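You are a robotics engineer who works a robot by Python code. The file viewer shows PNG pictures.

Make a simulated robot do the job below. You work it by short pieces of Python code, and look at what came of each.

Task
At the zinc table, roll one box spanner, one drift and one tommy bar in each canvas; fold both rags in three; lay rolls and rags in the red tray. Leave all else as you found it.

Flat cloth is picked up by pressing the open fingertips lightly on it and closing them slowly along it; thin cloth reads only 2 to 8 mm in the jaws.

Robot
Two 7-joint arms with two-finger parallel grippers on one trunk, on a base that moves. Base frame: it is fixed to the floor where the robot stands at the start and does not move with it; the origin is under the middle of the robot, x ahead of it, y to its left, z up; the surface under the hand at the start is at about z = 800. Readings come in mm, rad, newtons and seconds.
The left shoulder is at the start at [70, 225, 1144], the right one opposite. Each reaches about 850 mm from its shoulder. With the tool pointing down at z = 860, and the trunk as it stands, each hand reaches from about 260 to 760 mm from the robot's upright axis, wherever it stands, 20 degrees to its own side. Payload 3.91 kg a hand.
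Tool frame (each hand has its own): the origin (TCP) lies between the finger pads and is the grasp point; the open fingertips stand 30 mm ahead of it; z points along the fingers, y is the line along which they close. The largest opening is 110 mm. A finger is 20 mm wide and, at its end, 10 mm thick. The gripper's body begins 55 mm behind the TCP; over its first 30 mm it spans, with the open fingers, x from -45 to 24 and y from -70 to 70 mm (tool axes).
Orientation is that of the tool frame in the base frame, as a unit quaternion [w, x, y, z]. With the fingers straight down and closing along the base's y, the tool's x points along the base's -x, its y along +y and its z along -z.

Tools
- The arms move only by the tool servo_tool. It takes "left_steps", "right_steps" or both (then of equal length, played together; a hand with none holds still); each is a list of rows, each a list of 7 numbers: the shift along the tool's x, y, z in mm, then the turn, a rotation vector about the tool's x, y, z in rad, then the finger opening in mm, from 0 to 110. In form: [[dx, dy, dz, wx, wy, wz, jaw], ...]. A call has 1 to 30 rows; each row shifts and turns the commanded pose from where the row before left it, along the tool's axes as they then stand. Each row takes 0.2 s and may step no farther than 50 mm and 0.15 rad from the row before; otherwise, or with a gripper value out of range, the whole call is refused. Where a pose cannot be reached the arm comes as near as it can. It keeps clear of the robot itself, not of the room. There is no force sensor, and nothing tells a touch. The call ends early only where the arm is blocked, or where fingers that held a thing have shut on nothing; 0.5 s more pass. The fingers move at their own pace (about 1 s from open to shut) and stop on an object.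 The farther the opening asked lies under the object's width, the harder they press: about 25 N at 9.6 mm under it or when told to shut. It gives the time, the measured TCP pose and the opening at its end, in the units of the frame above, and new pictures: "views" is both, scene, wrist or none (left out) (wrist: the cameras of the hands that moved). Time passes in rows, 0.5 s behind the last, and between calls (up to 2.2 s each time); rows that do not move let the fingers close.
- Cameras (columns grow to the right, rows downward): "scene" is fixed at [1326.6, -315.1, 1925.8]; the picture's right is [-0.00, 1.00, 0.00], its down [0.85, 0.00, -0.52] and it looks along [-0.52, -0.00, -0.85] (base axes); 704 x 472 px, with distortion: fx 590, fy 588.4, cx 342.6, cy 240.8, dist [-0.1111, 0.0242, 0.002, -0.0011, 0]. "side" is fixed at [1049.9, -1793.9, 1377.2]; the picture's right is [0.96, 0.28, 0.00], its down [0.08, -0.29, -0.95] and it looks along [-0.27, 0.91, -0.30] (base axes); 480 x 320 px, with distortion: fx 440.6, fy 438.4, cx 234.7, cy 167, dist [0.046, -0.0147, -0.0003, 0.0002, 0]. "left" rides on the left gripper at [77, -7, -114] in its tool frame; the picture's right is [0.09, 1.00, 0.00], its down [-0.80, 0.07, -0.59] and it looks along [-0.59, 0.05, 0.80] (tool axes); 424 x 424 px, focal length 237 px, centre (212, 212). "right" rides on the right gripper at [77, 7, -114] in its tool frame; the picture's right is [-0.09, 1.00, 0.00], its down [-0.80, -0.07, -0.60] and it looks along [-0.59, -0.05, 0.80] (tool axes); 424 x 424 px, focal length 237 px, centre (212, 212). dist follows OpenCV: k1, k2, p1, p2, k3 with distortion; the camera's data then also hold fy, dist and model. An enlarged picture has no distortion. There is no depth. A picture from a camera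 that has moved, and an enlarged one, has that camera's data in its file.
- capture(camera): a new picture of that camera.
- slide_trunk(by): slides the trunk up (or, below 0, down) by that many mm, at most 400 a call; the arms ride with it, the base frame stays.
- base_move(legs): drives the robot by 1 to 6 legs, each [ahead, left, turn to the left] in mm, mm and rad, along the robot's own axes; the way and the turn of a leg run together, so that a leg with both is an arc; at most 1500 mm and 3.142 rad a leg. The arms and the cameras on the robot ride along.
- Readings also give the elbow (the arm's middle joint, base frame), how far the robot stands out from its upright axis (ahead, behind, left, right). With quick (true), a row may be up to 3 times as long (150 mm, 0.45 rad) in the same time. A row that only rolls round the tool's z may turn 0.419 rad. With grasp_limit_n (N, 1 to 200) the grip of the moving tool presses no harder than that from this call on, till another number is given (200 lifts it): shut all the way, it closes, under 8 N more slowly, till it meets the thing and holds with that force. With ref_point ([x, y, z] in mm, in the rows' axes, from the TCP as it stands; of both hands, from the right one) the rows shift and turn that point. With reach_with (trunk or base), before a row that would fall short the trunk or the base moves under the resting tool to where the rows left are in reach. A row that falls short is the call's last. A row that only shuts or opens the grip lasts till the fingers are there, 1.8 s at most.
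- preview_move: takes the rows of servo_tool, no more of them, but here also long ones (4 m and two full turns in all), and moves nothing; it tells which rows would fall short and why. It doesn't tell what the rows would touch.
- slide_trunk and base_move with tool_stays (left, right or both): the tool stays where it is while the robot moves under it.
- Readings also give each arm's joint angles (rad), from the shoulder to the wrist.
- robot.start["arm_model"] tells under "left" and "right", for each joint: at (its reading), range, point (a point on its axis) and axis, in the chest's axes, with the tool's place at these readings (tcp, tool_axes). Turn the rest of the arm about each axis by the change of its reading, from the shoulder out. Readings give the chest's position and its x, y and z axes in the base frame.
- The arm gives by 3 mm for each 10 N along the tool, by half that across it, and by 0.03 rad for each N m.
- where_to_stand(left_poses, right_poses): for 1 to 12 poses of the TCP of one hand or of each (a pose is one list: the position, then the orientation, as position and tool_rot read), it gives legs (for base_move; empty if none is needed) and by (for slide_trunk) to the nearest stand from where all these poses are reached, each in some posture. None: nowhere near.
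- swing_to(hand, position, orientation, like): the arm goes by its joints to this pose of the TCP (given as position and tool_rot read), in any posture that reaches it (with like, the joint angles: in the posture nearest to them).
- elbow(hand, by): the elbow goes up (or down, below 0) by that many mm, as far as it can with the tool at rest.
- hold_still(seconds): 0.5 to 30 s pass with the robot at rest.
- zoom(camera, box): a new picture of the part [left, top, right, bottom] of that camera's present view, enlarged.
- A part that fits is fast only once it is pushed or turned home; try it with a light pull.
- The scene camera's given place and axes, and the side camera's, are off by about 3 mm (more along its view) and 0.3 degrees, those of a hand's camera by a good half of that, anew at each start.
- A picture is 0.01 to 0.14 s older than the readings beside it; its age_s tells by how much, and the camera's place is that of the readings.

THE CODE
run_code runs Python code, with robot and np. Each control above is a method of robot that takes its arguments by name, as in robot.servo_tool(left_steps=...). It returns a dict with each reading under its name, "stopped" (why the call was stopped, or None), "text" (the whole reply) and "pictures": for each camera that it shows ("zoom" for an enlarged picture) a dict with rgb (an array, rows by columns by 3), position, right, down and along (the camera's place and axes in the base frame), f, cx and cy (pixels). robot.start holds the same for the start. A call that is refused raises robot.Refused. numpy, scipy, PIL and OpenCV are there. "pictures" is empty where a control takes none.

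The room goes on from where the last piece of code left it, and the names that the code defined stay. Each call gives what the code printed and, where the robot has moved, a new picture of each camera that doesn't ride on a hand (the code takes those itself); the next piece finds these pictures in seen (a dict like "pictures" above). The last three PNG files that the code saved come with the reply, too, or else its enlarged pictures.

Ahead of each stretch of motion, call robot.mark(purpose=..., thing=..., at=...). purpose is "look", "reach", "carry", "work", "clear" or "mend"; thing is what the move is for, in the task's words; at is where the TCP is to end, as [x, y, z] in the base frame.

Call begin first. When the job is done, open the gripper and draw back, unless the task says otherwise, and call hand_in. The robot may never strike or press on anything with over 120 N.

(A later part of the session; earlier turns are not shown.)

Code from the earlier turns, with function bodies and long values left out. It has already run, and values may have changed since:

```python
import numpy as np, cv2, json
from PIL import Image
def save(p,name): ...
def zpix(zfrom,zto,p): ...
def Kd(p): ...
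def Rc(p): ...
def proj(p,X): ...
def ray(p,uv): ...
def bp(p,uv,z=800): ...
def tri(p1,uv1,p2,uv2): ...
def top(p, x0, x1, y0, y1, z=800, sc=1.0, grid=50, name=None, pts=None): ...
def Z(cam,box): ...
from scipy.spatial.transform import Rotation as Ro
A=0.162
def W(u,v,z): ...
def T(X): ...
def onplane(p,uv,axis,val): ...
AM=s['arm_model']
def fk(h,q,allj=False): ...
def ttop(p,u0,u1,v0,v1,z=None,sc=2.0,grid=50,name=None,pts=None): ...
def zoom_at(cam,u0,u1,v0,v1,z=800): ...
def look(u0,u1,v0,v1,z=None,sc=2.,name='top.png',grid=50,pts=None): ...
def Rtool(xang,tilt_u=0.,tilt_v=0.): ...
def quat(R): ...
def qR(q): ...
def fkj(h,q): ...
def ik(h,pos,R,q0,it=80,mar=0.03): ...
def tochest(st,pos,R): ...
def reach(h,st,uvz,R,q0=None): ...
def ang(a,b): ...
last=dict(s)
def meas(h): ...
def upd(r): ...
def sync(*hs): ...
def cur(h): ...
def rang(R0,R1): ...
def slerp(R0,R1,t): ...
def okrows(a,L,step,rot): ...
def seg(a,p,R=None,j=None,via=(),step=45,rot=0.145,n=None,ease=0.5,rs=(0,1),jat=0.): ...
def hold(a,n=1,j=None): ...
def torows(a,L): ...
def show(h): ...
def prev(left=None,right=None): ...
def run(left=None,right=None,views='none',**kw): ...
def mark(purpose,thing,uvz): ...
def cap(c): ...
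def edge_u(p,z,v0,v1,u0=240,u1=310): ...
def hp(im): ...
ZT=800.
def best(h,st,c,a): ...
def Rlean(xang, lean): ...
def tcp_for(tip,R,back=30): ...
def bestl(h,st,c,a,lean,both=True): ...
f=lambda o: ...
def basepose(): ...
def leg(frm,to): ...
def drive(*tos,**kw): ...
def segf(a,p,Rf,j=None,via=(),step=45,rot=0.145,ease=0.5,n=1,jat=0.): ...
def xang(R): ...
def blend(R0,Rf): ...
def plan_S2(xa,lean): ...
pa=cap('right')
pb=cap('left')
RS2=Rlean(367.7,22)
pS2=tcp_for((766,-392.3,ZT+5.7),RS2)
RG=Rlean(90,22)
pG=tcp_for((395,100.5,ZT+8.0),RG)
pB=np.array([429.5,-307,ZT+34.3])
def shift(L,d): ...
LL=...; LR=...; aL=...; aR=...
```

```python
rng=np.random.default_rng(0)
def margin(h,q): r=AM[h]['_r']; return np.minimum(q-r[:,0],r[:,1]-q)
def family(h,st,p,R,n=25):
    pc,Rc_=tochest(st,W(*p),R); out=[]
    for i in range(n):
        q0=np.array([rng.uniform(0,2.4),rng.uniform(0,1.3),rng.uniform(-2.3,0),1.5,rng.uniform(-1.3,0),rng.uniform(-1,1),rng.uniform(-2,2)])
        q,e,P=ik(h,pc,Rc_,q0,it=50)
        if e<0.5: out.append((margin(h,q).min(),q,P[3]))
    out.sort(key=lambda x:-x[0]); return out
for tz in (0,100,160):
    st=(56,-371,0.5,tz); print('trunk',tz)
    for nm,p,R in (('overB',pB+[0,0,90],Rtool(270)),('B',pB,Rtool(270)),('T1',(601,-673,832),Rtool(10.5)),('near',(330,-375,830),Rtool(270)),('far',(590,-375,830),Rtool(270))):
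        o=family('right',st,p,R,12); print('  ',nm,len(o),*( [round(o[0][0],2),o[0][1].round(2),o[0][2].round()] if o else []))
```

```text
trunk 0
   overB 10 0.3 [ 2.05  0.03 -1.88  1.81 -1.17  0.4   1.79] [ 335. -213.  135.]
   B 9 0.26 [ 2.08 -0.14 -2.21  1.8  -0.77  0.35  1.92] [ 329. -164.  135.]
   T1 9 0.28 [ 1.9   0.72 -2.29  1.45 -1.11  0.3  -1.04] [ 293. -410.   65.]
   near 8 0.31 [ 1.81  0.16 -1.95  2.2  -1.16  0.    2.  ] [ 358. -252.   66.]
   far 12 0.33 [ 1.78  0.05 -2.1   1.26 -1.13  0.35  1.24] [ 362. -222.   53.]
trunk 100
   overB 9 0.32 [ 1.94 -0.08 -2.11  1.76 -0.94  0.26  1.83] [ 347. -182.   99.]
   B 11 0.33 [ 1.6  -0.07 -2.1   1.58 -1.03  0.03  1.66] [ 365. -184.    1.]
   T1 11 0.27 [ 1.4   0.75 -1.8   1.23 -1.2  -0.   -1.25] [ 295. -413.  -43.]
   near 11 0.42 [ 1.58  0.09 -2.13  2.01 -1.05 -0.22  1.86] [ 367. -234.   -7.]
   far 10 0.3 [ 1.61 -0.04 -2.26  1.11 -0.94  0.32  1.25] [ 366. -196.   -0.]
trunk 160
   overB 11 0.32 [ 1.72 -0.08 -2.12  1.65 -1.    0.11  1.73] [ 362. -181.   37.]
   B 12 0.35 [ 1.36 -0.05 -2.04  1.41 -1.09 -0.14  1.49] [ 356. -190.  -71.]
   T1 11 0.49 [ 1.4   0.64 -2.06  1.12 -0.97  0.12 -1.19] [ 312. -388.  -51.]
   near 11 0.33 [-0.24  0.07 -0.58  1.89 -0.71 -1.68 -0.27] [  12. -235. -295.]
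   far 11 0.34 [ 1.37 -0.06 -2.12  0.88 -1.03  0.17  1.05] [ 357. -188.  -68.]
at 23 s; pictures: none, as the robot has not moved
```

```python
mark('carry','box spanner',pG)
r=upd(robot.slide_trunk(by=100)); sync(); show('left');show('right')
aL=cur('left')
LL=seg(aL,pG+[0,0,6],RG,via=[(520,-200,955),pG+[0,0,150]],ease=0.8,rs=(0.1,0.9)); LL+=seg(LL[-1],pG,n=2)
r=prev(LL)
if 'every row' in r['text']:
    run(LL)
    pb=cap('left'); save(pb,'z1.png')
```

```text
left uvz [ 752.7 -391.7  911.8] err [0. 0. 0.] rerr 0.000 w 18.5 q [ 1.23 -0.18 -0.77  0.49 -1.   -1.07 -1.43]
right uvz [ 574.2 -591.1  910.3] err [0. 0. 0.] rerr 0.000 w 0.0 q [-1.14  2.55  0.8   1.66 -1.02  0.3  -0.15]
every row is in reach
left uvz [394.6  89.7 835.7] err [-0.4  0.5 -0.1] rerr 0.003 w 18.5 q [ 1.78  1.4  -2.26  1.98 -1.31 -0.48  0.59]
at 31 s; pictures: scene, side, z1.png
```

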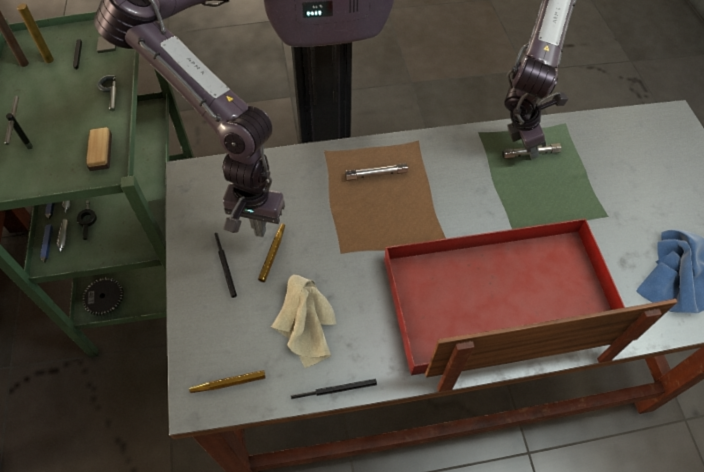

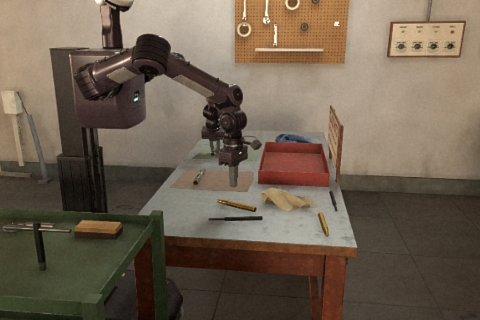

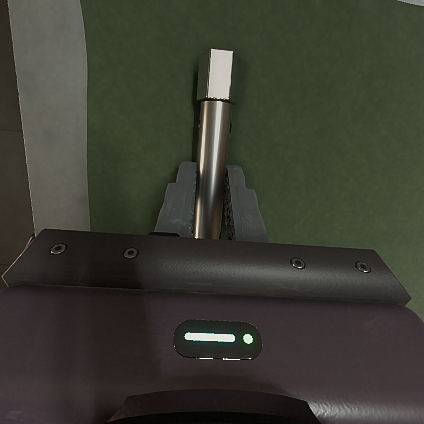

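```python
print(last['text'])
pa=cap('right'); ttop(pa,470,720,-720,-480,z=ZT+8,sc=3,name='z1.png')
z=Z('right',[160,130,270,240]); save(z,'z2.png')
z=Z('side',[215,160,255,195]); save(z,'z3.png')
```

```text
clock: 31.5
left_position: [375.0, 152.2, 835.7]
left_tool_rot: [-0.144, 0.636, 0.748, 0.123]
left_width: 18.5
left_joint angles: [1.777, 1.405, -2.262, 1.981, -1.312, -0.483, 0.588]
left_elbow: [163.0, 177.0, 1216.0]
right_position: [660.1, -489.3, 911.2]
right_tool_rot: [0.0, 0.993, -0.119, -0.001]
right_width: 0.0
right_joint angles: [-1.143, 2.546, 0.801, 1.653, -1.025, 0.309, -0.159]
right_elbow: [482.0, -682.0, 1309.0]
left joints allow a turn about the tool's z of: [3.491, -2.443]
trunk travel left (down, up): [-711.0, 229.0]
robot x, y, heading: [115.1, -357.3, 0.171]
stands out: [610.0, 260.0, 590.0, 460.0]
chest position: [118.6, -355.0, 1215.3]
chest axes: [[0.9864, 0.1645, -0.004], [-0.1645, 0.9864, -0.0009], [0.0038, 0.0016, 1.0]]
at 31 s; pictures: z1.png, z2.png, z3.png
```

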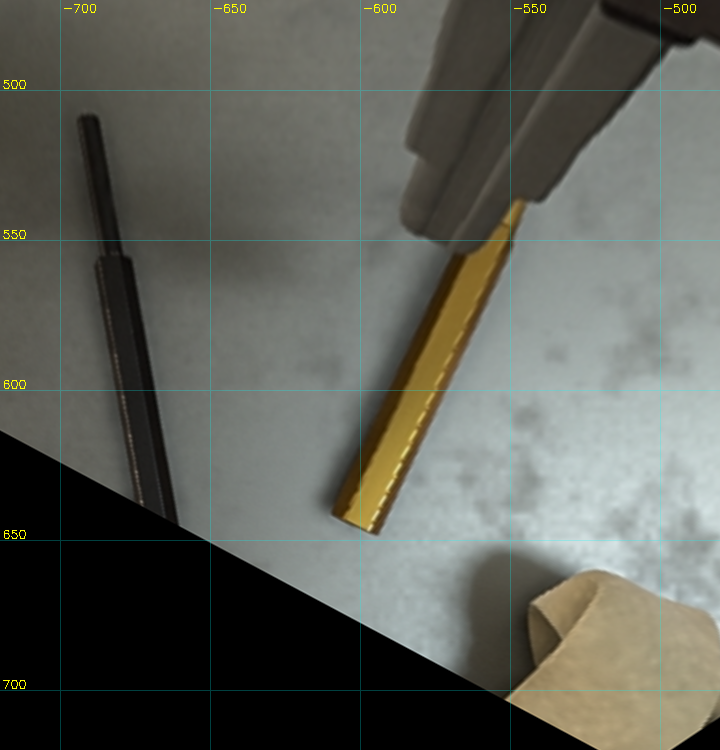

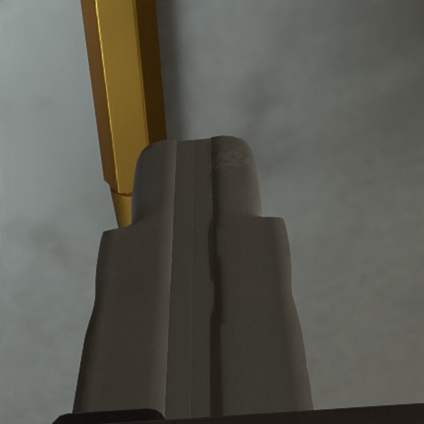

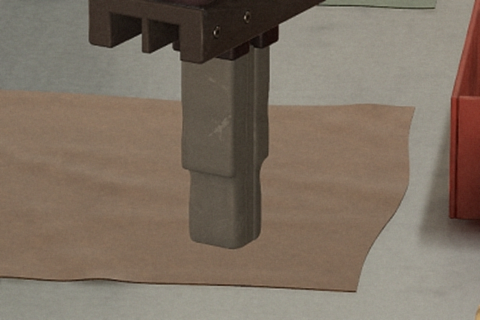

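```python
def stand():
    c=T(last['chest position']); b=basepose(); return (b[0],b[1],b[2],c[2]-1144)
def toworld(st,pc):
    u,v,hd,tz=st; Rb=Ro.from_rotvec([0,0,A+np.radians(hd)]).as_matrix(); return T(W(u,v,1144+tz)+Rb@(np.array([3.7,-1,0])+pc))
st=stand(); print(st)
q0=np.array(last['right_joint angles'])
print(toworld(st,fk('right',q0)[0]))
o=family('right',st,(582,-573,930),Rtool(335),30)
for m,q,e in o[:8]:
    P=np.array([toworld(st,fk('right',q0+(q-q0)*t)[0]) for t in np.linspace(0,1,11)])
    print(round(m,2),q.round(2),e.round(),'min z',P[:,2].min().round(),'max dev',np.linalg.norm(P-P[-1],axis=1).max().round())
print(P.round())
```

```text
(np.float64(56.0), np.float64(-371.2), np.float64(0.52), np.float64(71.29999999999995))
[ 572.19088617 -587.45537543  915.34975112]
0.33 [ 1.96  0.58 -2.24  1.6  -1.12  0.31 -0.14] [ 311. -374.   89.] min z 846.0 max dev 353.0
0.26 [ 1.88  0.62 -2.12  1.58 -1.21  0.26 -0.19] [ 312. -382.   71.] min z 847.0 max dev 356.0
0.21 [ 1.84  0.64 -2.05  1.57 -1.25  0.22 -0.21] [ 312. -386.   60.] min z 848.0 max dev 359.0
0.2 [ 1.83  0.64 -2.04  1.57 -1.26  0.22 -0.21] [ 312. -387.   59.] min z 848.0 max dev 359.0
0.18 [ 1.81  0.65 -2.    1.56 -1.29  0.2  -0.23] [ 312. -389.   53.] min z 848.0 max dev 362.0
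0.17 [ 1.8   0.65 -1.99  1.56 -1.3   0.19 -0.23] [ 312. -390.   50.] min z 848.0 max dev 363.0
0.16 [ 1.79  0.65 -1.97  1.56 -1.31  0.18 -0.23] [ 312. -390.   48.] min z 849.0 max dev 364.0
0.11 [ 1.74  0.67 -1.9   1.54 -1.35  0.14 -0.25] [ 311. -393.   37.] min z 849.0 max dev 368.0
[[ 572. -587.  915.]
 [ 585. -741.  975.]
 [ 549. -856. 1006.]
 [ 497. -917.  993.]
 [ 462. -920.  946.]
 [ 458. -874.  894.]
 [ 478. -794.  858.]
 [ 507. -705.  849.]
 [ 533. -628.  862.]
 [ 555. -581.  889.]
 [ 582. -573.  930.]]
at 31 s; pictures: none, as the robot has not moved
```

```python
sync(); aL=cur('left'); aR=cur('right')
mark('clear','box spanner',(395,50,960))
LL=hold(aL,2,34); LL+=seg(LL[-1],(400,20,960),Rtool(90),via=[aL[0]+[0,-25,65]],rs=(0.3,1))
LR=seg(aR,(575,-545,975),j=42,n=len(LL))
run(LL,LR)
mark('mend','drift',(582,-573,832))
try:
    r=upd(robot.swing_to(hand='right',position=[float(x) for x in W(582,-573,945)],orientation=quat(Rtool(335)),like=[1.95,0.58,-2.22,1.6,-1.13,0.3,-0.14]))
    print(r['text'])
except robot.Refused as e: print('refused',e)
sync(); pa=cap('right'); ttop(pa,470,720,-720,-480,z=ZT+8,sc=3,name='z1.png')
```

```text
STOP None clock: 33.9
left_position: [383.9, 116.6, 907.9]
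left_tool_rot: [-0.091, 0.644, 0.756, 0.077]
left_width: 34.5
left_joint angles: [2.347, 1.445, -2.576, 2.122, -1.468, -0.243, 0.639]
left_elbow: [143.0, 176.0, 1238.0]
left hand out of reach, approached as far as the arm can: row 5 (row 5: joint 3, 5 at its end (1 is at the shoulder); short by 32.0 mm and 0.105 rad)
right_position: [656.1, -452.2, 967.5]
right_tool_rot: [-0.003, 0.993, -0.121, 0.001]
right_width: 42.4
right_joint angles: [-1.154, 2.552, 1.026, 1.648, -1.232, 0.316, -0.145]
right_elbow: [483.0, -678.0, 1312.0]
left joints allow a turn about the tool's z of: [3.491, -2.269]
right joints allow a turn about the tool's z of: [3.142, -2.793]
trunk travel left (down, up): [-711.0, 229.0]
robot x, y, heading: [115.1, -357.3, 0.171]
stands out: [610.0, 260.0, 590.0, 460.0]
chest position: [118.2, -355.0, 1216.0]
chest axes: [[0.9864, 0.1645, -0.0037], [-0.1645, 0.9864, -0.001], [0.0034, 0.0016, 1.0]]
left uvz [397.7  53.2 907.9] err [ -2.3  33.2 -52.1] rerr 0.239 w 34.5 q [ 2.35  1.44 -2.58  2.12 -1.47 -0.24  0.64]
right uvz [ 574.6 -552.1  967.5] err [-0.4 -7.1 -7.5] rerr 0.008 w 42.4 q [-1.15  2.55  1.03  1.65 -1.23  0.32 -0.14]
Traceback (most recent call last):
  File "code29", line 6, in <module>
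    run(LL,LR)
    ~~~^^^^^^^
  File "code10", line 63, in run
    sync(*D); raise RuntimeError('stopped')
              ^^^^^^^^^^^^^^^^^^^^^^^^^^^^^
RuntimeError: stopped
at 34 s; pictures: scene, side
```

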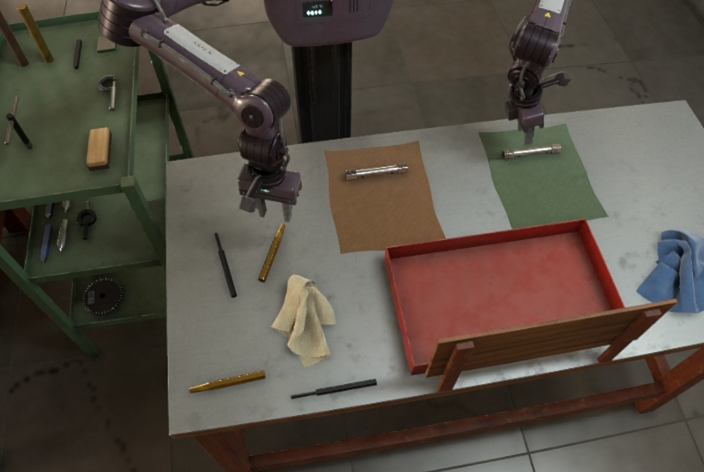

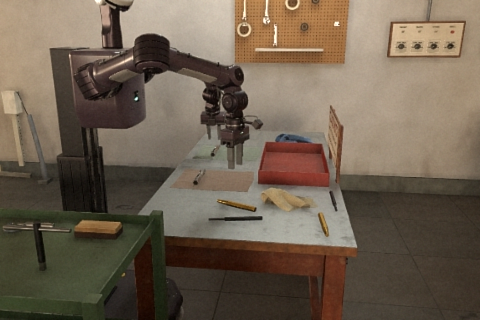

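```python
def pv(left=None,right=None):
    kw={}; D={h:L for h,L in (('left',left),('right',right)) if L}; N=max(len(L) for L in D.values())
    for h,L in D.items():
        L=L+[L[-1]]*(N-len(L))
        if N>30: L=[L[i] for i in np.unique(np.linspace(0,N-1,30).round().astype(int))]
        kw[h+'_steps']=torows(cur(h),L)
    return robot.preview_move(**kw)['text']
def go(left=None,right=None,**kw):
    t=pv(left,right)
    if 'every row is in reach' not in t: print('PREVIEW:',t); raise RuntimeError('not in reach, nothing moved')
    return run(left,right,**kw)
mark('mend','drift',(582,-573,832))
try:
    r=upd(robot.swing_to(hand='right',position=[float(x) for x in W(582,-573,945)],orientation=quat(Rtool(335)),like=[1.95,0.58,-2.22,1.6,-1.13,0.3,-0.14]))
    print(r['text'])
except robot.Refused as e: print('refused',e)
sync(); pa=cap('right'); ttop(pa,470,720,-720,-480,z=ZT+8,sc=3,name='z1.png')
```

```text
clock: 40.3
left_position: [384.0, 116.6, 907.9]
left_tool_rot: [-0.091, 0.644, 0.756, 0.077]
left_width: 34.5
left_joint angles: [2.339, 1.449, -2.562, 2.122, -1.471, -0.243, 0.639]
left_elbow: [142.0, 176.0, 1237.0]
right_position: [667.2, -471.2, 945.0]
right_tool_rot: [0.001, 0.991, -0.135, -0.001]
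right_width: 42.4
right_joint angles: [1.96, 0.6, -2.168, 1.602, -1.192, 0.305, -0.169]
right_elbow: [484.0, -681.0, 1303.0]
trunk travel left (down, up): [-711.0, 229.0]
robot x, y, heading: [115.1, -357.3, 0.171]
stands out: [620.0, 260.0, 590.0, 460.0]
chest position: [118.3, -355.0, 1215.6]
chest axes: [[0.9864, 0.1645, -0.0037], [-0.1645, 0.9864, -0.001], [0.0035, 0.0016, 1.0]]
at 40 s; pictures: scene, side, z1.png
```

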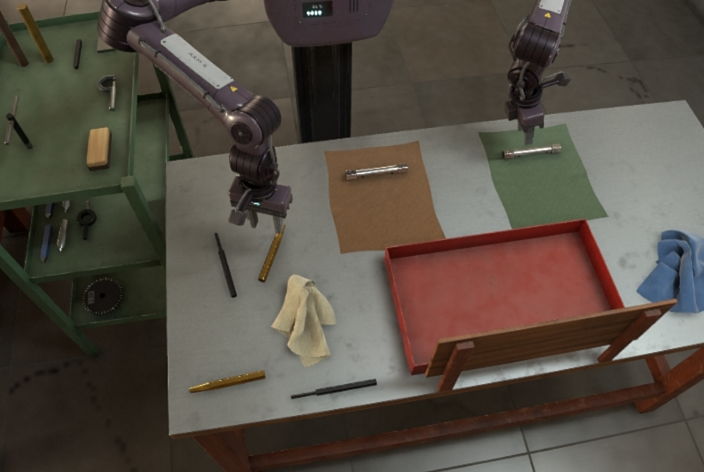

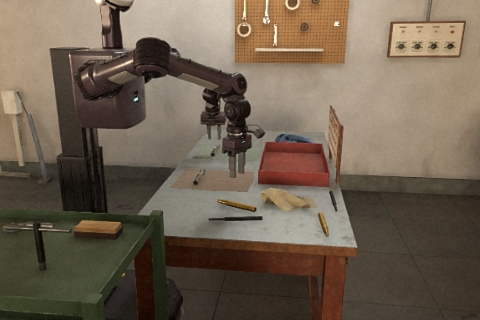

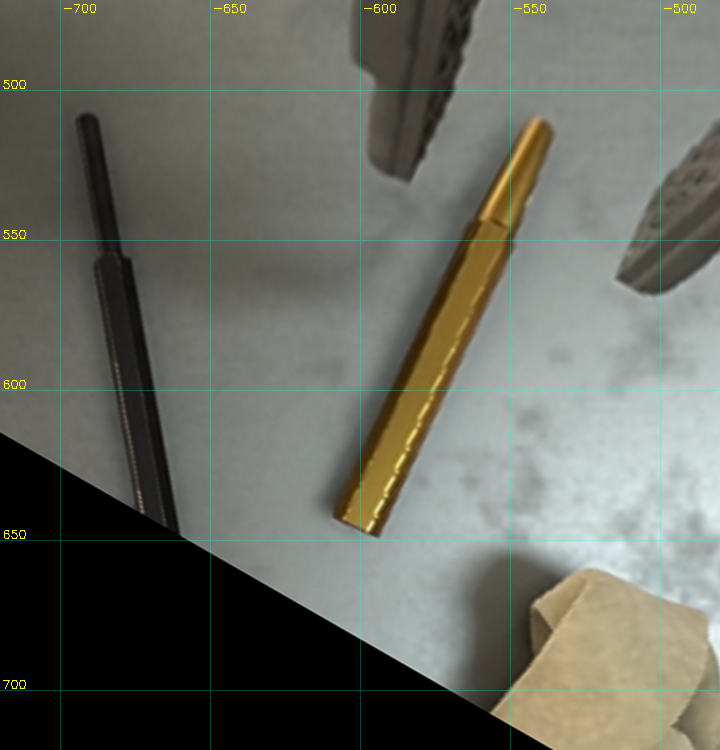

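```python
sync()
L=seg(cur('right'),(585.7,-574,836),Rtool(335.6),step=35,ease=0.8); L+=seg(L[-1],(585.7,-574,825.5),step=4,ease=0)
r=go(right=L)
p2=cap('right'); save(p2,'z1.png')
```

```text
right uvz [ 585.4 -573.1  829.7] err [-0.3  0.9  4.2] rerr 0.006 w 42.1 q [ 1.71  0.52 -2.23  1.45 -1.    0.18 -0.2 ]
at 42 s; pictures: scene, side, z1.png
```

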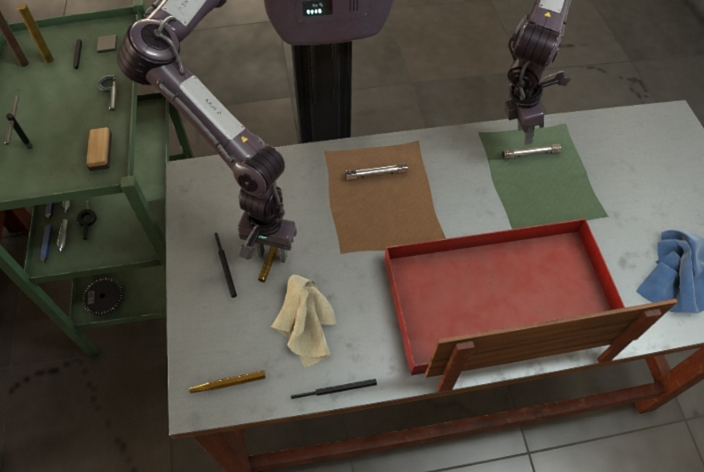

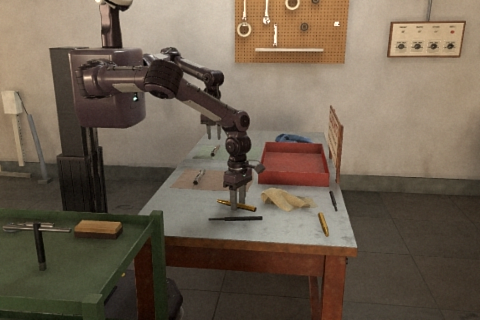

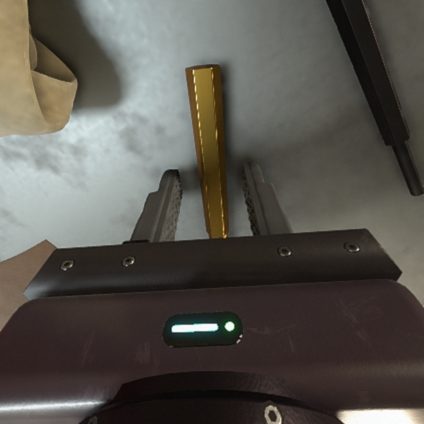

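```python
a=cur('right')
L=seg(a,(585.7,-574,829.3),n=1); L+=hold(L[-1],1,0)+hold(L[-1],1,0)
run(right=L)
mark('carry','drift',pB)
L=seg(cur('right'),(585.7,-574,850),step=8,ease=0.5)
run(right=L)
z=Z('right',[150,40,280,250]); save(z,'z1.png')
```

```text
right uvz [ 585.7 -573.7  829.9] err [0.  0.3 0.6] rerr 0.007 w 17.8 q [ 1.71  0.53 -2.23  1.46 -1.    0.17 -0.19]
right uvz [ 586.  -573.6  849.5] err [ 0.3  0.4 -0.5] rerr 0.007 w 17.8 q [ 1.75  0.55 -2.21  1.5  -1.03  0.18 -0.19]
at 45 s; pictures: scene, side, z1.png
```

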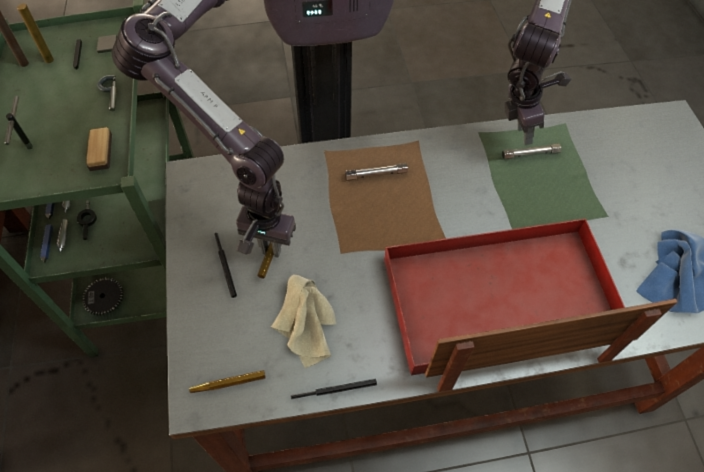

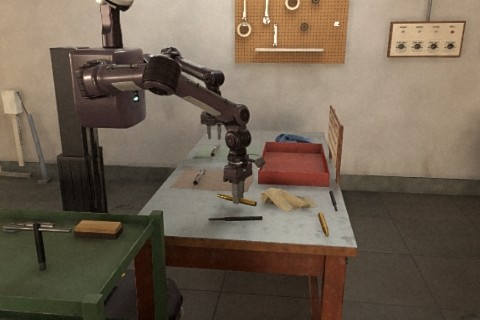

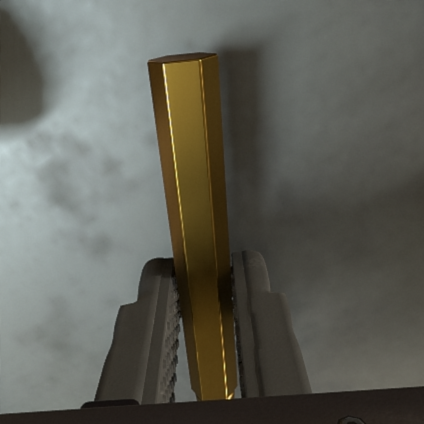

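```python
look(290,480,-440,230,z=808,sc=1.8,name='z2.png')
sync('right'); a=cur('right')
pB=np.array([430.5,-308.5,833.])
L=seg(a,pB+[0,0,26],Rtool(270),via=[a[0]+[-15,25,45],pB+[10,-10,80]],ease=0.9,step=36,rs=(0,0.9))
go(right=L)
p2=cap('right'); ttop(p2,340,500,-420,-200,z=ZT+13,sc=4,name='z1.png')
```

```text
right uvz [ 430.9 -308.9  860.8] err [ 0.4 -0.4  1.8] rerr 0.009 w 17.8 q [ 1.64  0.01 -1.94  1.68 -1.18  0.03  1.66]
at 48 s; pictures: scene, side, z2.png, z1.png
```

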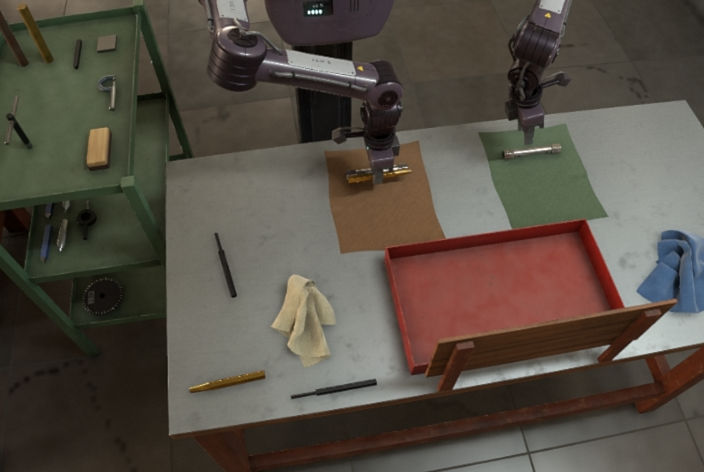

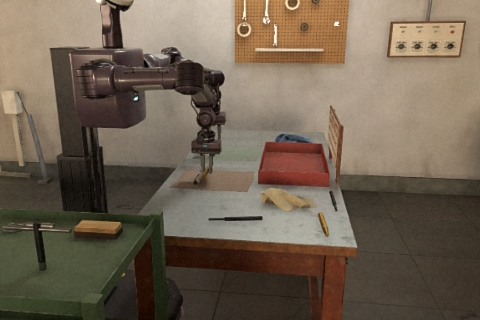

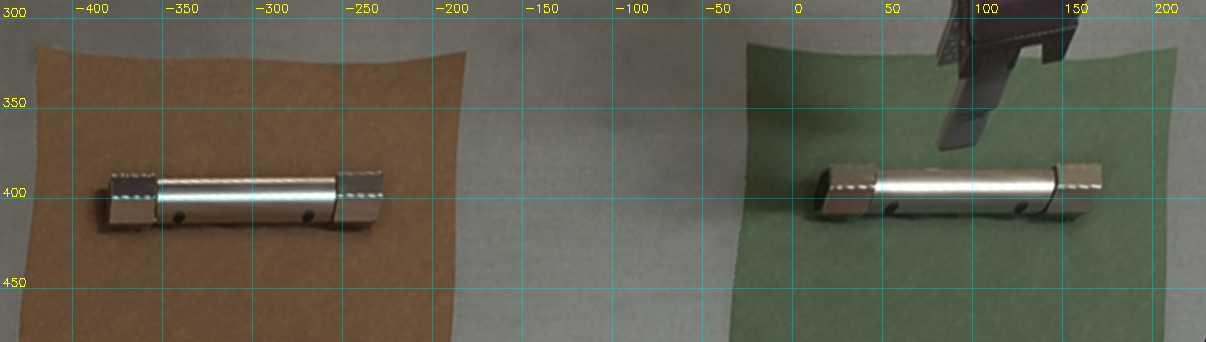

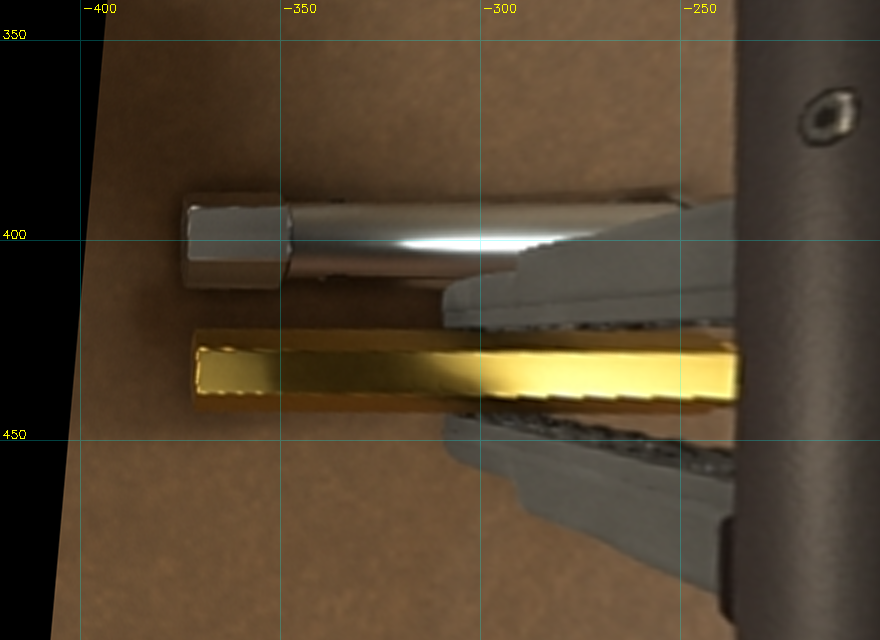

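```python
sync('right'); a=cur('right')
pB=np.array([432,-308.5,833.])
L=seg(a,pB,step=14,ease=0.9,n=3); L+=hold(L[-1],1)
go(right=L)
mark('clear','drift',pB+[0,0,50])
go(right=hold(cur('right'),2,23.5))
a=cur('right')
mark('reach','tommy bar',(601.5,-672.7,830))
L=seg(a,a[0]+[0,0,28],step=16,ease=0)
L+=seg(L[-1],(601.5,-672.7,875),Rtool(370.5),36,via=[pB+[0,0,110],(601.5,-672.7,950)],ease=0.6,jat=0.2)
go(right=L)
p2=cap('right'); ttop(p2,480,720,-760,-600,z=ZT+6,sc=4,name='z1.png')
look(290,480,-440,-170,z=808,sc=4,name='z2.png')
```

```text
right uvz [ 431.5 -308.2  833.2] err [-0.5  0.3  0.2] rerr 0.002 w 17.8 q [ 1.59 -0.01 -1.99  1.63 -1.15 -0.01  1.63]
right uvz [ 431.3 -308.1  833.4] err [-0.7  0.4  0.4] rerr 0.002 w 23.8 q [ 1.59 -0.01 -1.98  1.63 -1.15 -0.01  1.63]
right uvz [ 600.3 -673.3  876.5] err [-1.2 -0.6  1.5] rerr 0.006 w 35.8 q [ 1.79  0.74 -2.19  1.41 -1.13  0.23 -1.08]
at 53 s; pictures: scene, side, z1.png, z2.png
```

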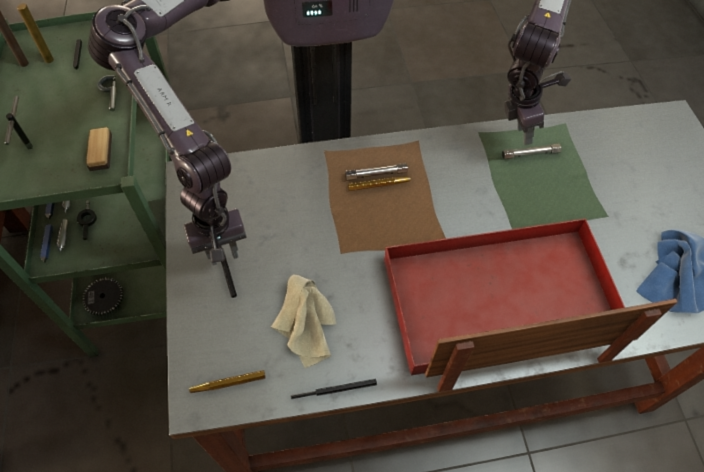

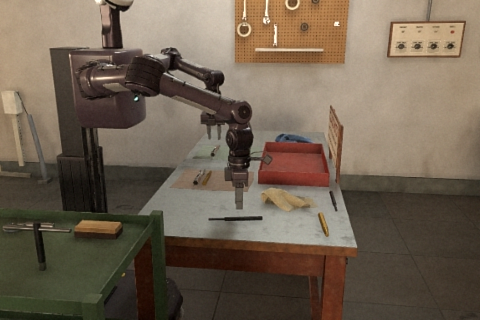

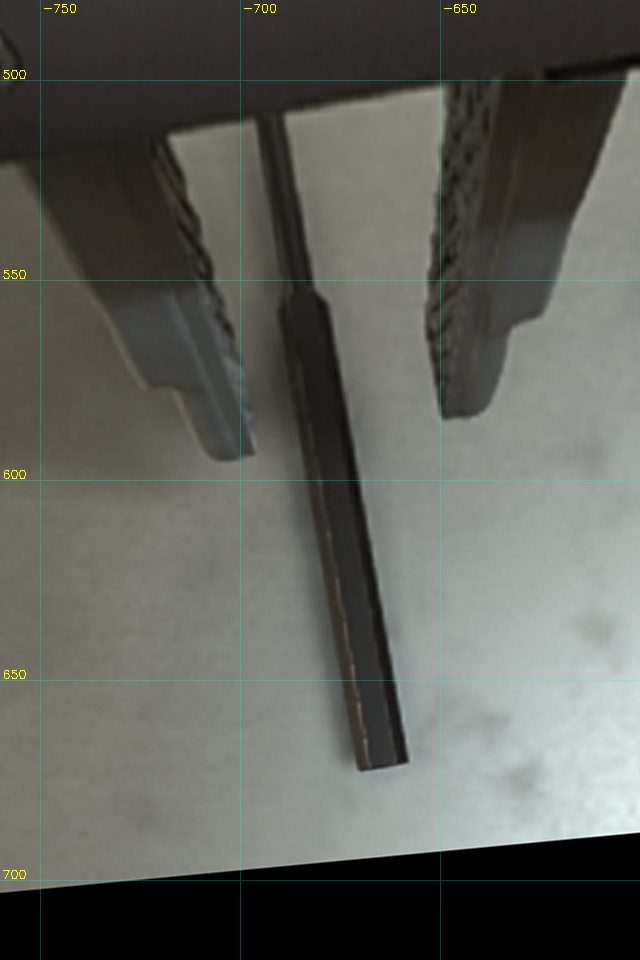

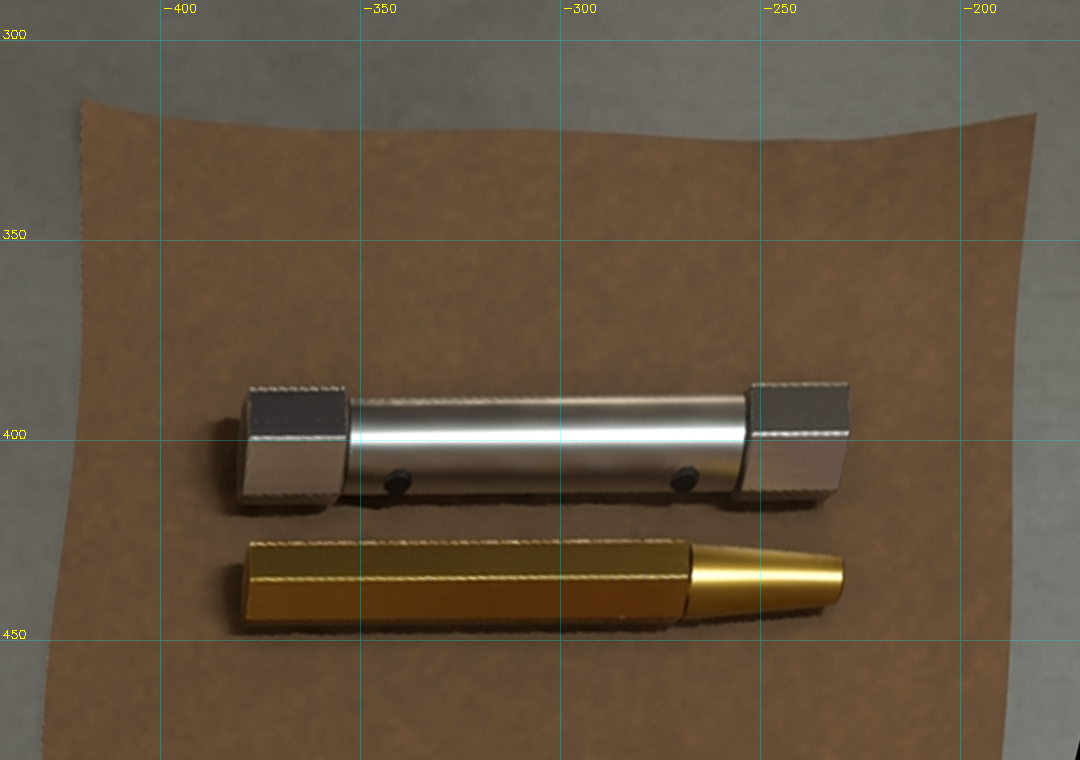

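```python
sync('right')
L=seg(cur('right'),(601.5,-675.8,829.5),Rtool(369.7),step=18,ease=0.9); L+=hold(L[-1],1)+hold(L[-1],2,0)
go(right=L)
pT=np.array([417,-315.5,855.5]); mark('carry','tommy bar',pT)
a=cur('right'); L=seg(a,a[0]+[0,0,15],step=8,ease=0)
L+=seg(L[-1],pT,Rtool(270),via=[a[0]+[-10,20,80],pT+[5,-5,90]],ease=0.9,step=38,rs=(0,0.9))
go(right=L)
p2=cap('right'); ttop(p2,340,500,-420,-200,z=ZT+18,sc=4,name='z1.png')
```

```text
right uvz [ 602.2 -675.3  829.8] err [0.7 0.5 0.3] rerr 0.005 w 13.0 q [ 1.68  0.71 -2.2   1.34 -1.04  0.2  -1.08]
right uvz [ 417.5 -315.3  854.3] err [ 0.5  0.2 -1.2] rerr 0.007 w 13.0 q [ 1.63  0.02 -1.94  1.73 -1.2  -0.    1.7 ]
at 60 s; pictures: scene, side, z1.png
```

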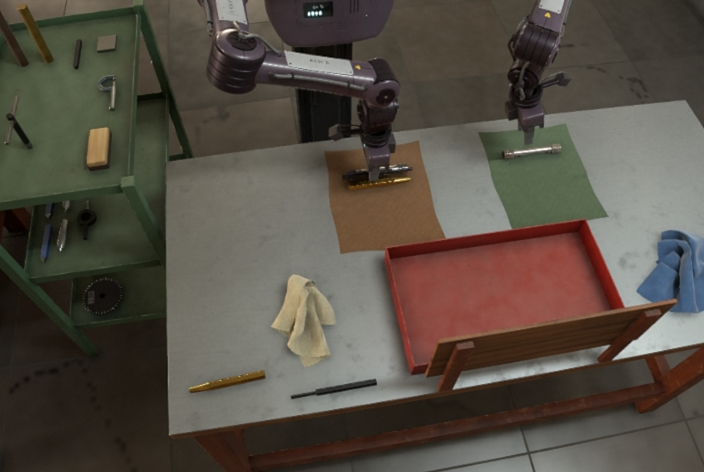

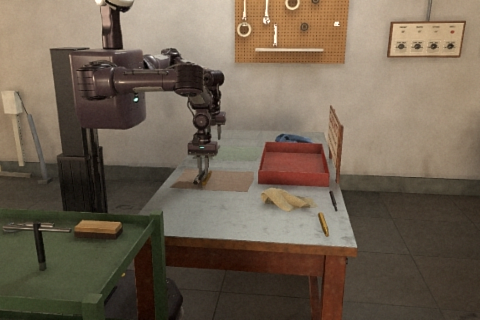

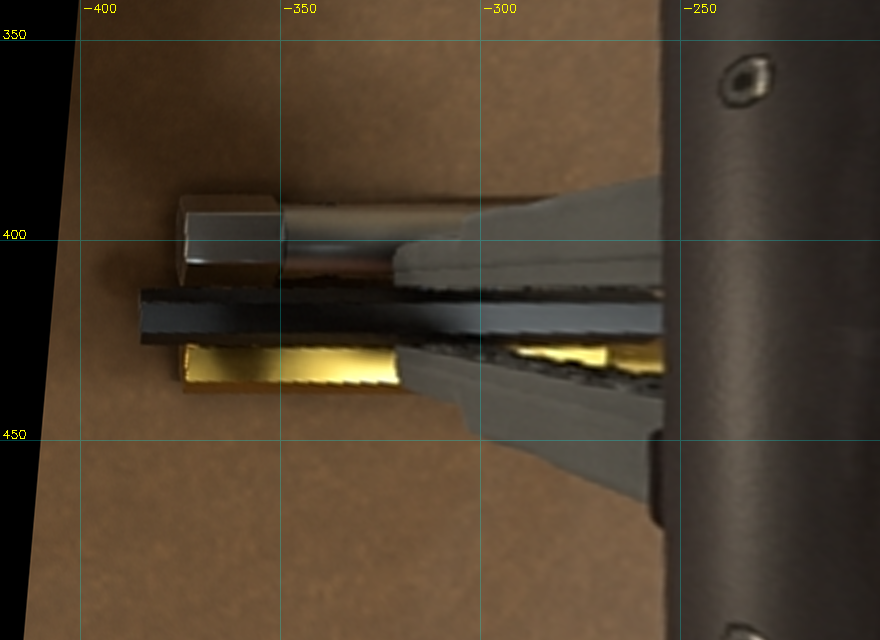

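```python
mark('clear','tommy bar',pT+[0,0,30])
go(right=hold(cur('right'),2,19))
sync(); aL=cur('left'); aR=cur('right')
hR=np.array([337,-377,862.]); hL=np.array([340,-225,862.])
LL=seg(aL,hL,Rtool(90),38,via=[(400,-100,930),hL+[0,0,60]],ease=0.7)
LR=seg(aR,hR,Rtool(270),38,via=[aR[0]+[0,0,45],hR+[0,0,40]],ease=0.7,n=len(LL)-3,jat=0.2)
mark('reach','brown canvas',(338,-301,830))
go(LL,LR)
pa=cap('right');pb=cap('left')
ttop(pa,260,480,-460,-150,z=ZT+2,sc=3,name='z1.png'); ttop(pb,260,480,-460,-150,z=ZT+2,sc=3,name='z2.png')
z=Z('side',[170,150,230,200]); save(z,'z3.png')
```

```text
right uvz [ 417.3 -314.9  854.8] err [ 0.3  0.6 -0.7] rerr 0.009 w 19.0 q [ 1.64  0.02 -1.94  1.73 -1.2   0.    1.7 ]
left uvz [ 340.1 -225.1  861.4] err [ 0.1 -0.1 -0.6] rerr 0.004 w 38.4 q [ 1.78  0.66 -2.19  2.36 -1.11 -0.22  1.6 ]
right uvz [ 336.9 -376.8  862.1] err [-0.1  0.2  0.1] rerr 0.008 w 38.0 q [ 1.68  0.16 -1.99  2.12 -1.17 -0.12  1.92]
at 63 s; pictures: scene, side, z1.png, z2.png, z3.png
```

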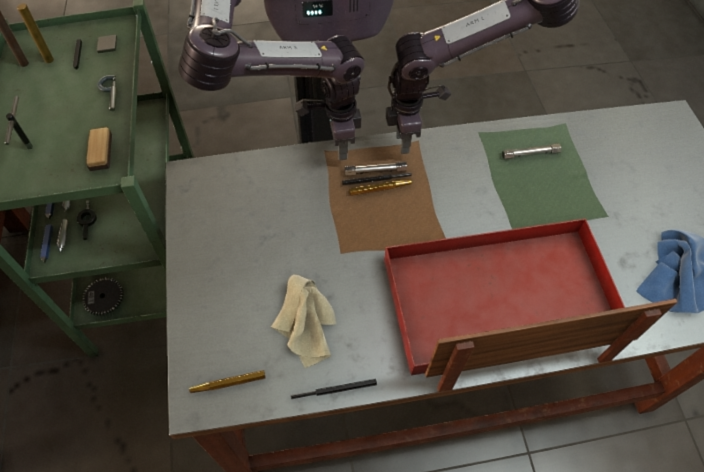

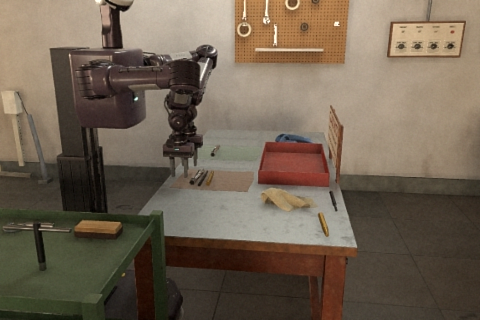

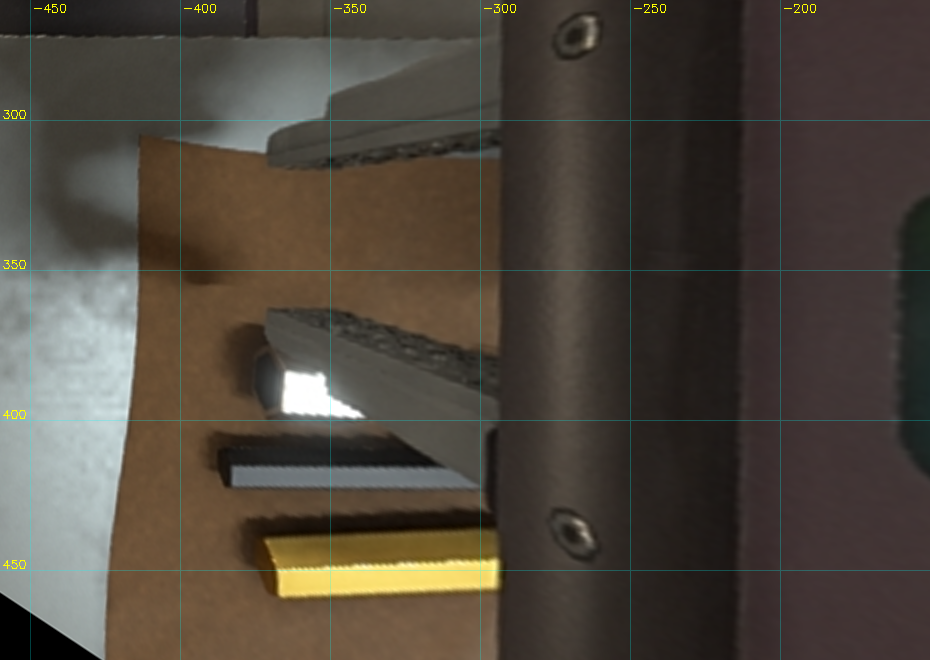

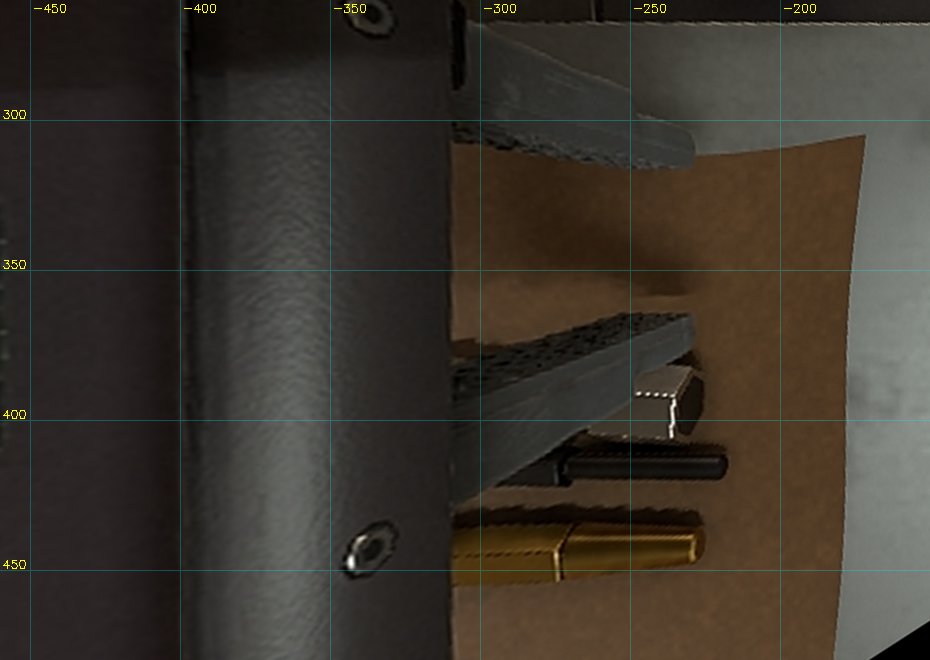

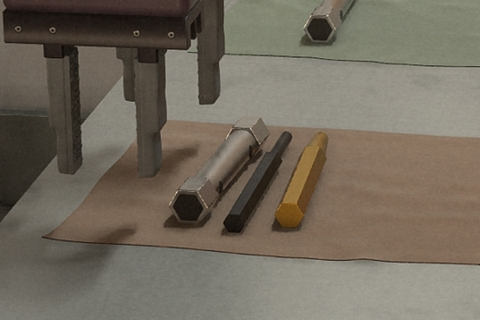

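```python
def pinch_rows(a,p,R=None,dj=4.5,shift_=(0,0,0),nd=4):
    L=seg(a,p,R,step=14,n=nd,ease=0.9); L+=hold(L[-1],1); q=L[-1]; j0=q[2]
    js=list(np.arange(j0-dj,3.5,-dj))+[0]
    for j in js: L.append((q[0]+np.array(shift_)*(j0-j)/j0,q[1],float(j)))
    return L+hold(L[-1],2)
sync(); aL=cur('left'); aR=cur('right')
LL=pinch_rows(aL,(338,-225,829.5)); LR=pinch_rows(aR,(337,-377,829.5))
go(LL,LR)
pa=cap('right');pb=cap('left')
Image.fromarray(np.hstack([pa['rgb'],pb['rgb']])).save('z1.png')
z=Z('side',[165,150,235,200]); save(z,'z2.png')
look(260,640,-470,-130,z=797,sc=2.5,name='z3.png');
```

```text
left uvz [ 337.9 -224.6  831.1] err [-0.1  0.4  1.6] rerr 0.007 w 2.0 q [ 1.66  0.67 -2.19  2.31 -1.09 -0.31  1.54]
right uvz [ 337.1 -376.5  830.7] err [0.1 0.5 1.2] rerr 0.003 w 1.8 q [ 1.62  0.15 -2.05  2.07 -1.12 -0.18  1.88]
at 74 s; pictures: scene, side, z1.png, z2.png, z3.png
```

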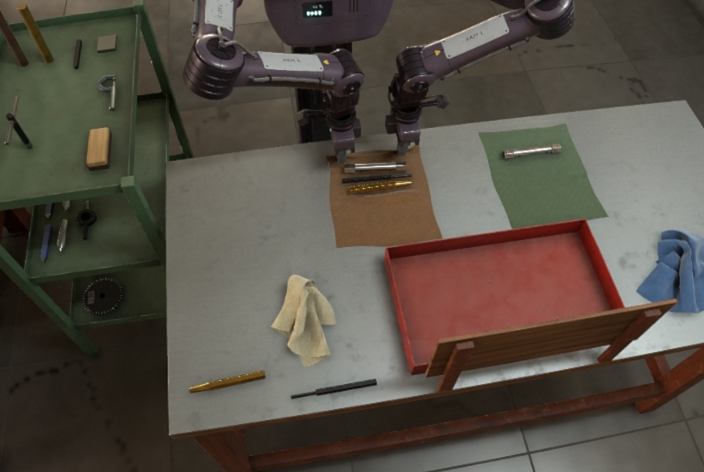

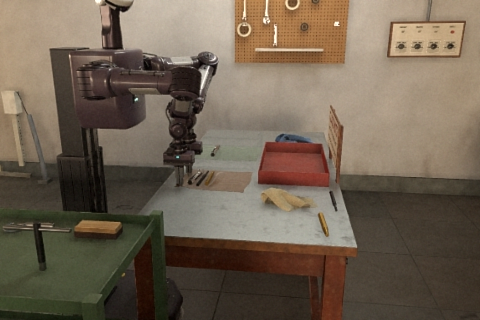

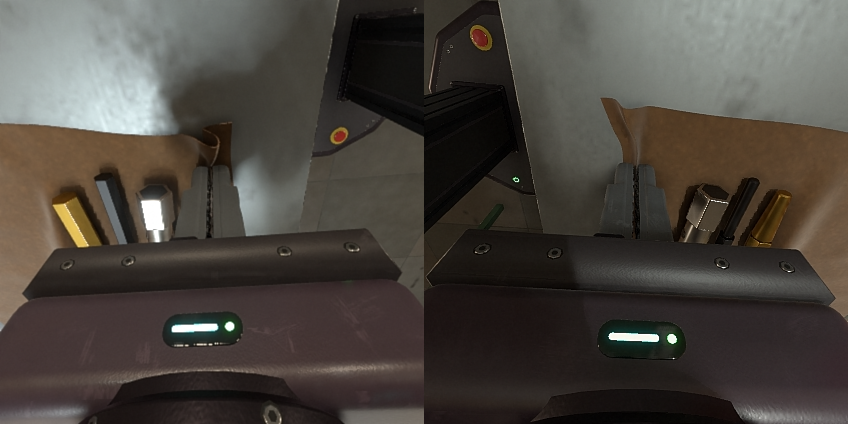

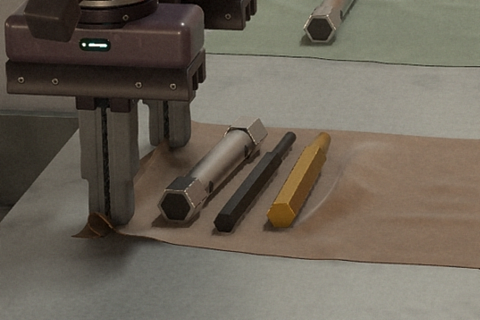

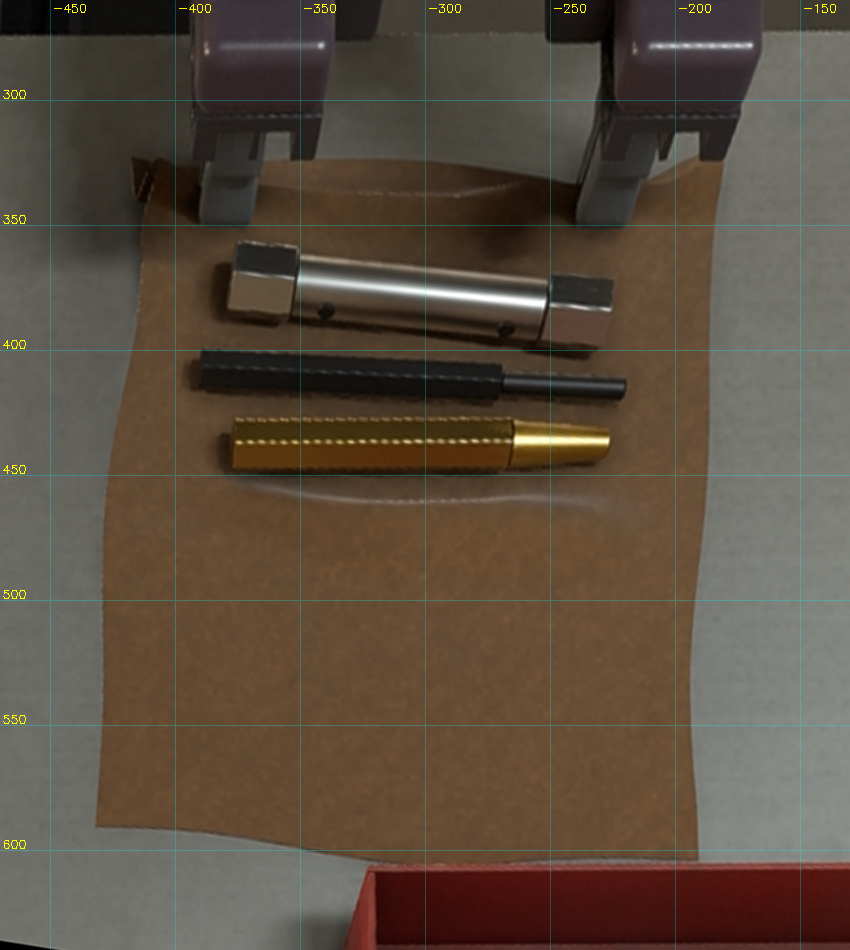

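```python
from scipy.interpolate import CubicSpline,PchipInterpolator
def tippath(a,xa,keys,step=12,rot=0.1,j=None):
    """keys: (u,v,z of fingertip centre, tilt_u); starts from pose a (first key is the start)"""
    K=np.array(keys,float); d=np.r_[0,np.cumsum(np.linalg.norm(np.diff(K*[1,1,1,0.8],axis=0),axis=1))]; f=PchipInterpolator(d/d[-1],K)
    def mk(N):
        x=np.arange(1,N+1)/N; e=0.5*x+0.5*x*x*(3-2*x); L=[]
        for k in f(e):
            R=Rtool(xa,k[3]); L.append((tcp_for(k[:3],R),R,a[2] if j is None else j))
        return L
    if isinstance(step,tuple): return mk(step[0])
    N=2
    while not okrows(a,mk(N),step,rot): N+=1
    return mk(N)
def tip(h): p,R=meas(h); return p+30*T(R[:,2])
def flap_keys(v): return [(337.5,v,800,0),(346,v,830,-3),(365,v,850,-12),(387,v,856,-25),(406,v,851,-38),(417,v,842,-47),(421,v,836,-50)]
LL=tippath(cur('left'),90,flap_keys(-225),step=(18,)); LR=tippath(cur('right'),270,flap_keys(-377),step=(18,))
print(pv(LL,LR))
mark('work','brown canvas',(LL[-1][0]+LR[-1][0])/2)
go(LL,LR)
def pics(u0=260,u1=640,v0=-470,v1=-130,sbox=[165,150,245,203]):
    pa=Z('right',[92,40,332,260]);pb=Z('left',[92,40,332,260])
    Image.fromarray(np.hstack([pa['rgb'],pb['rgb']])).save('z1.png')
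    z=Z('side',sbox); save(z,'z2.png')
    look(u0,u1,v0,v1,z=797,sc=2.2,name='z3.png')
pics()
```

```text
right hand would fall short: row 18 (row 18: the arm would meet the other arm; short by 4.0 mm and 0.017 rad; another posture of the arm reaches the last pose; with reach_with the robot looks for a place from which the rows are in reach)
PREVIEW: right hand would fall short: row 18 (row 18: the arm would meet the other arm; short by 4.0 mm and 0.017 rad; another posture of the arm reaches the last pose; with reach_with the robot looks for a place from which the rows are in reach)
Traceback (most recent call last):
  File "code38", line 20, in <module>
    go(LL,LR)
    ~~^^^^^^^
  File "code30", line 11, in go
    if 'every row is in reach' not in t: print('PREVIEW:',t); raise RuntimeError('not in reach, nothing moved')
                                                              ^^^^^^^^^^^^^^^^^^^^^^^^^^^^^^^^^^^^^^^^^^^^^^^^^
RuntimeError: not in reach, nothing moved
at 74 s; pictures: scene, side
```

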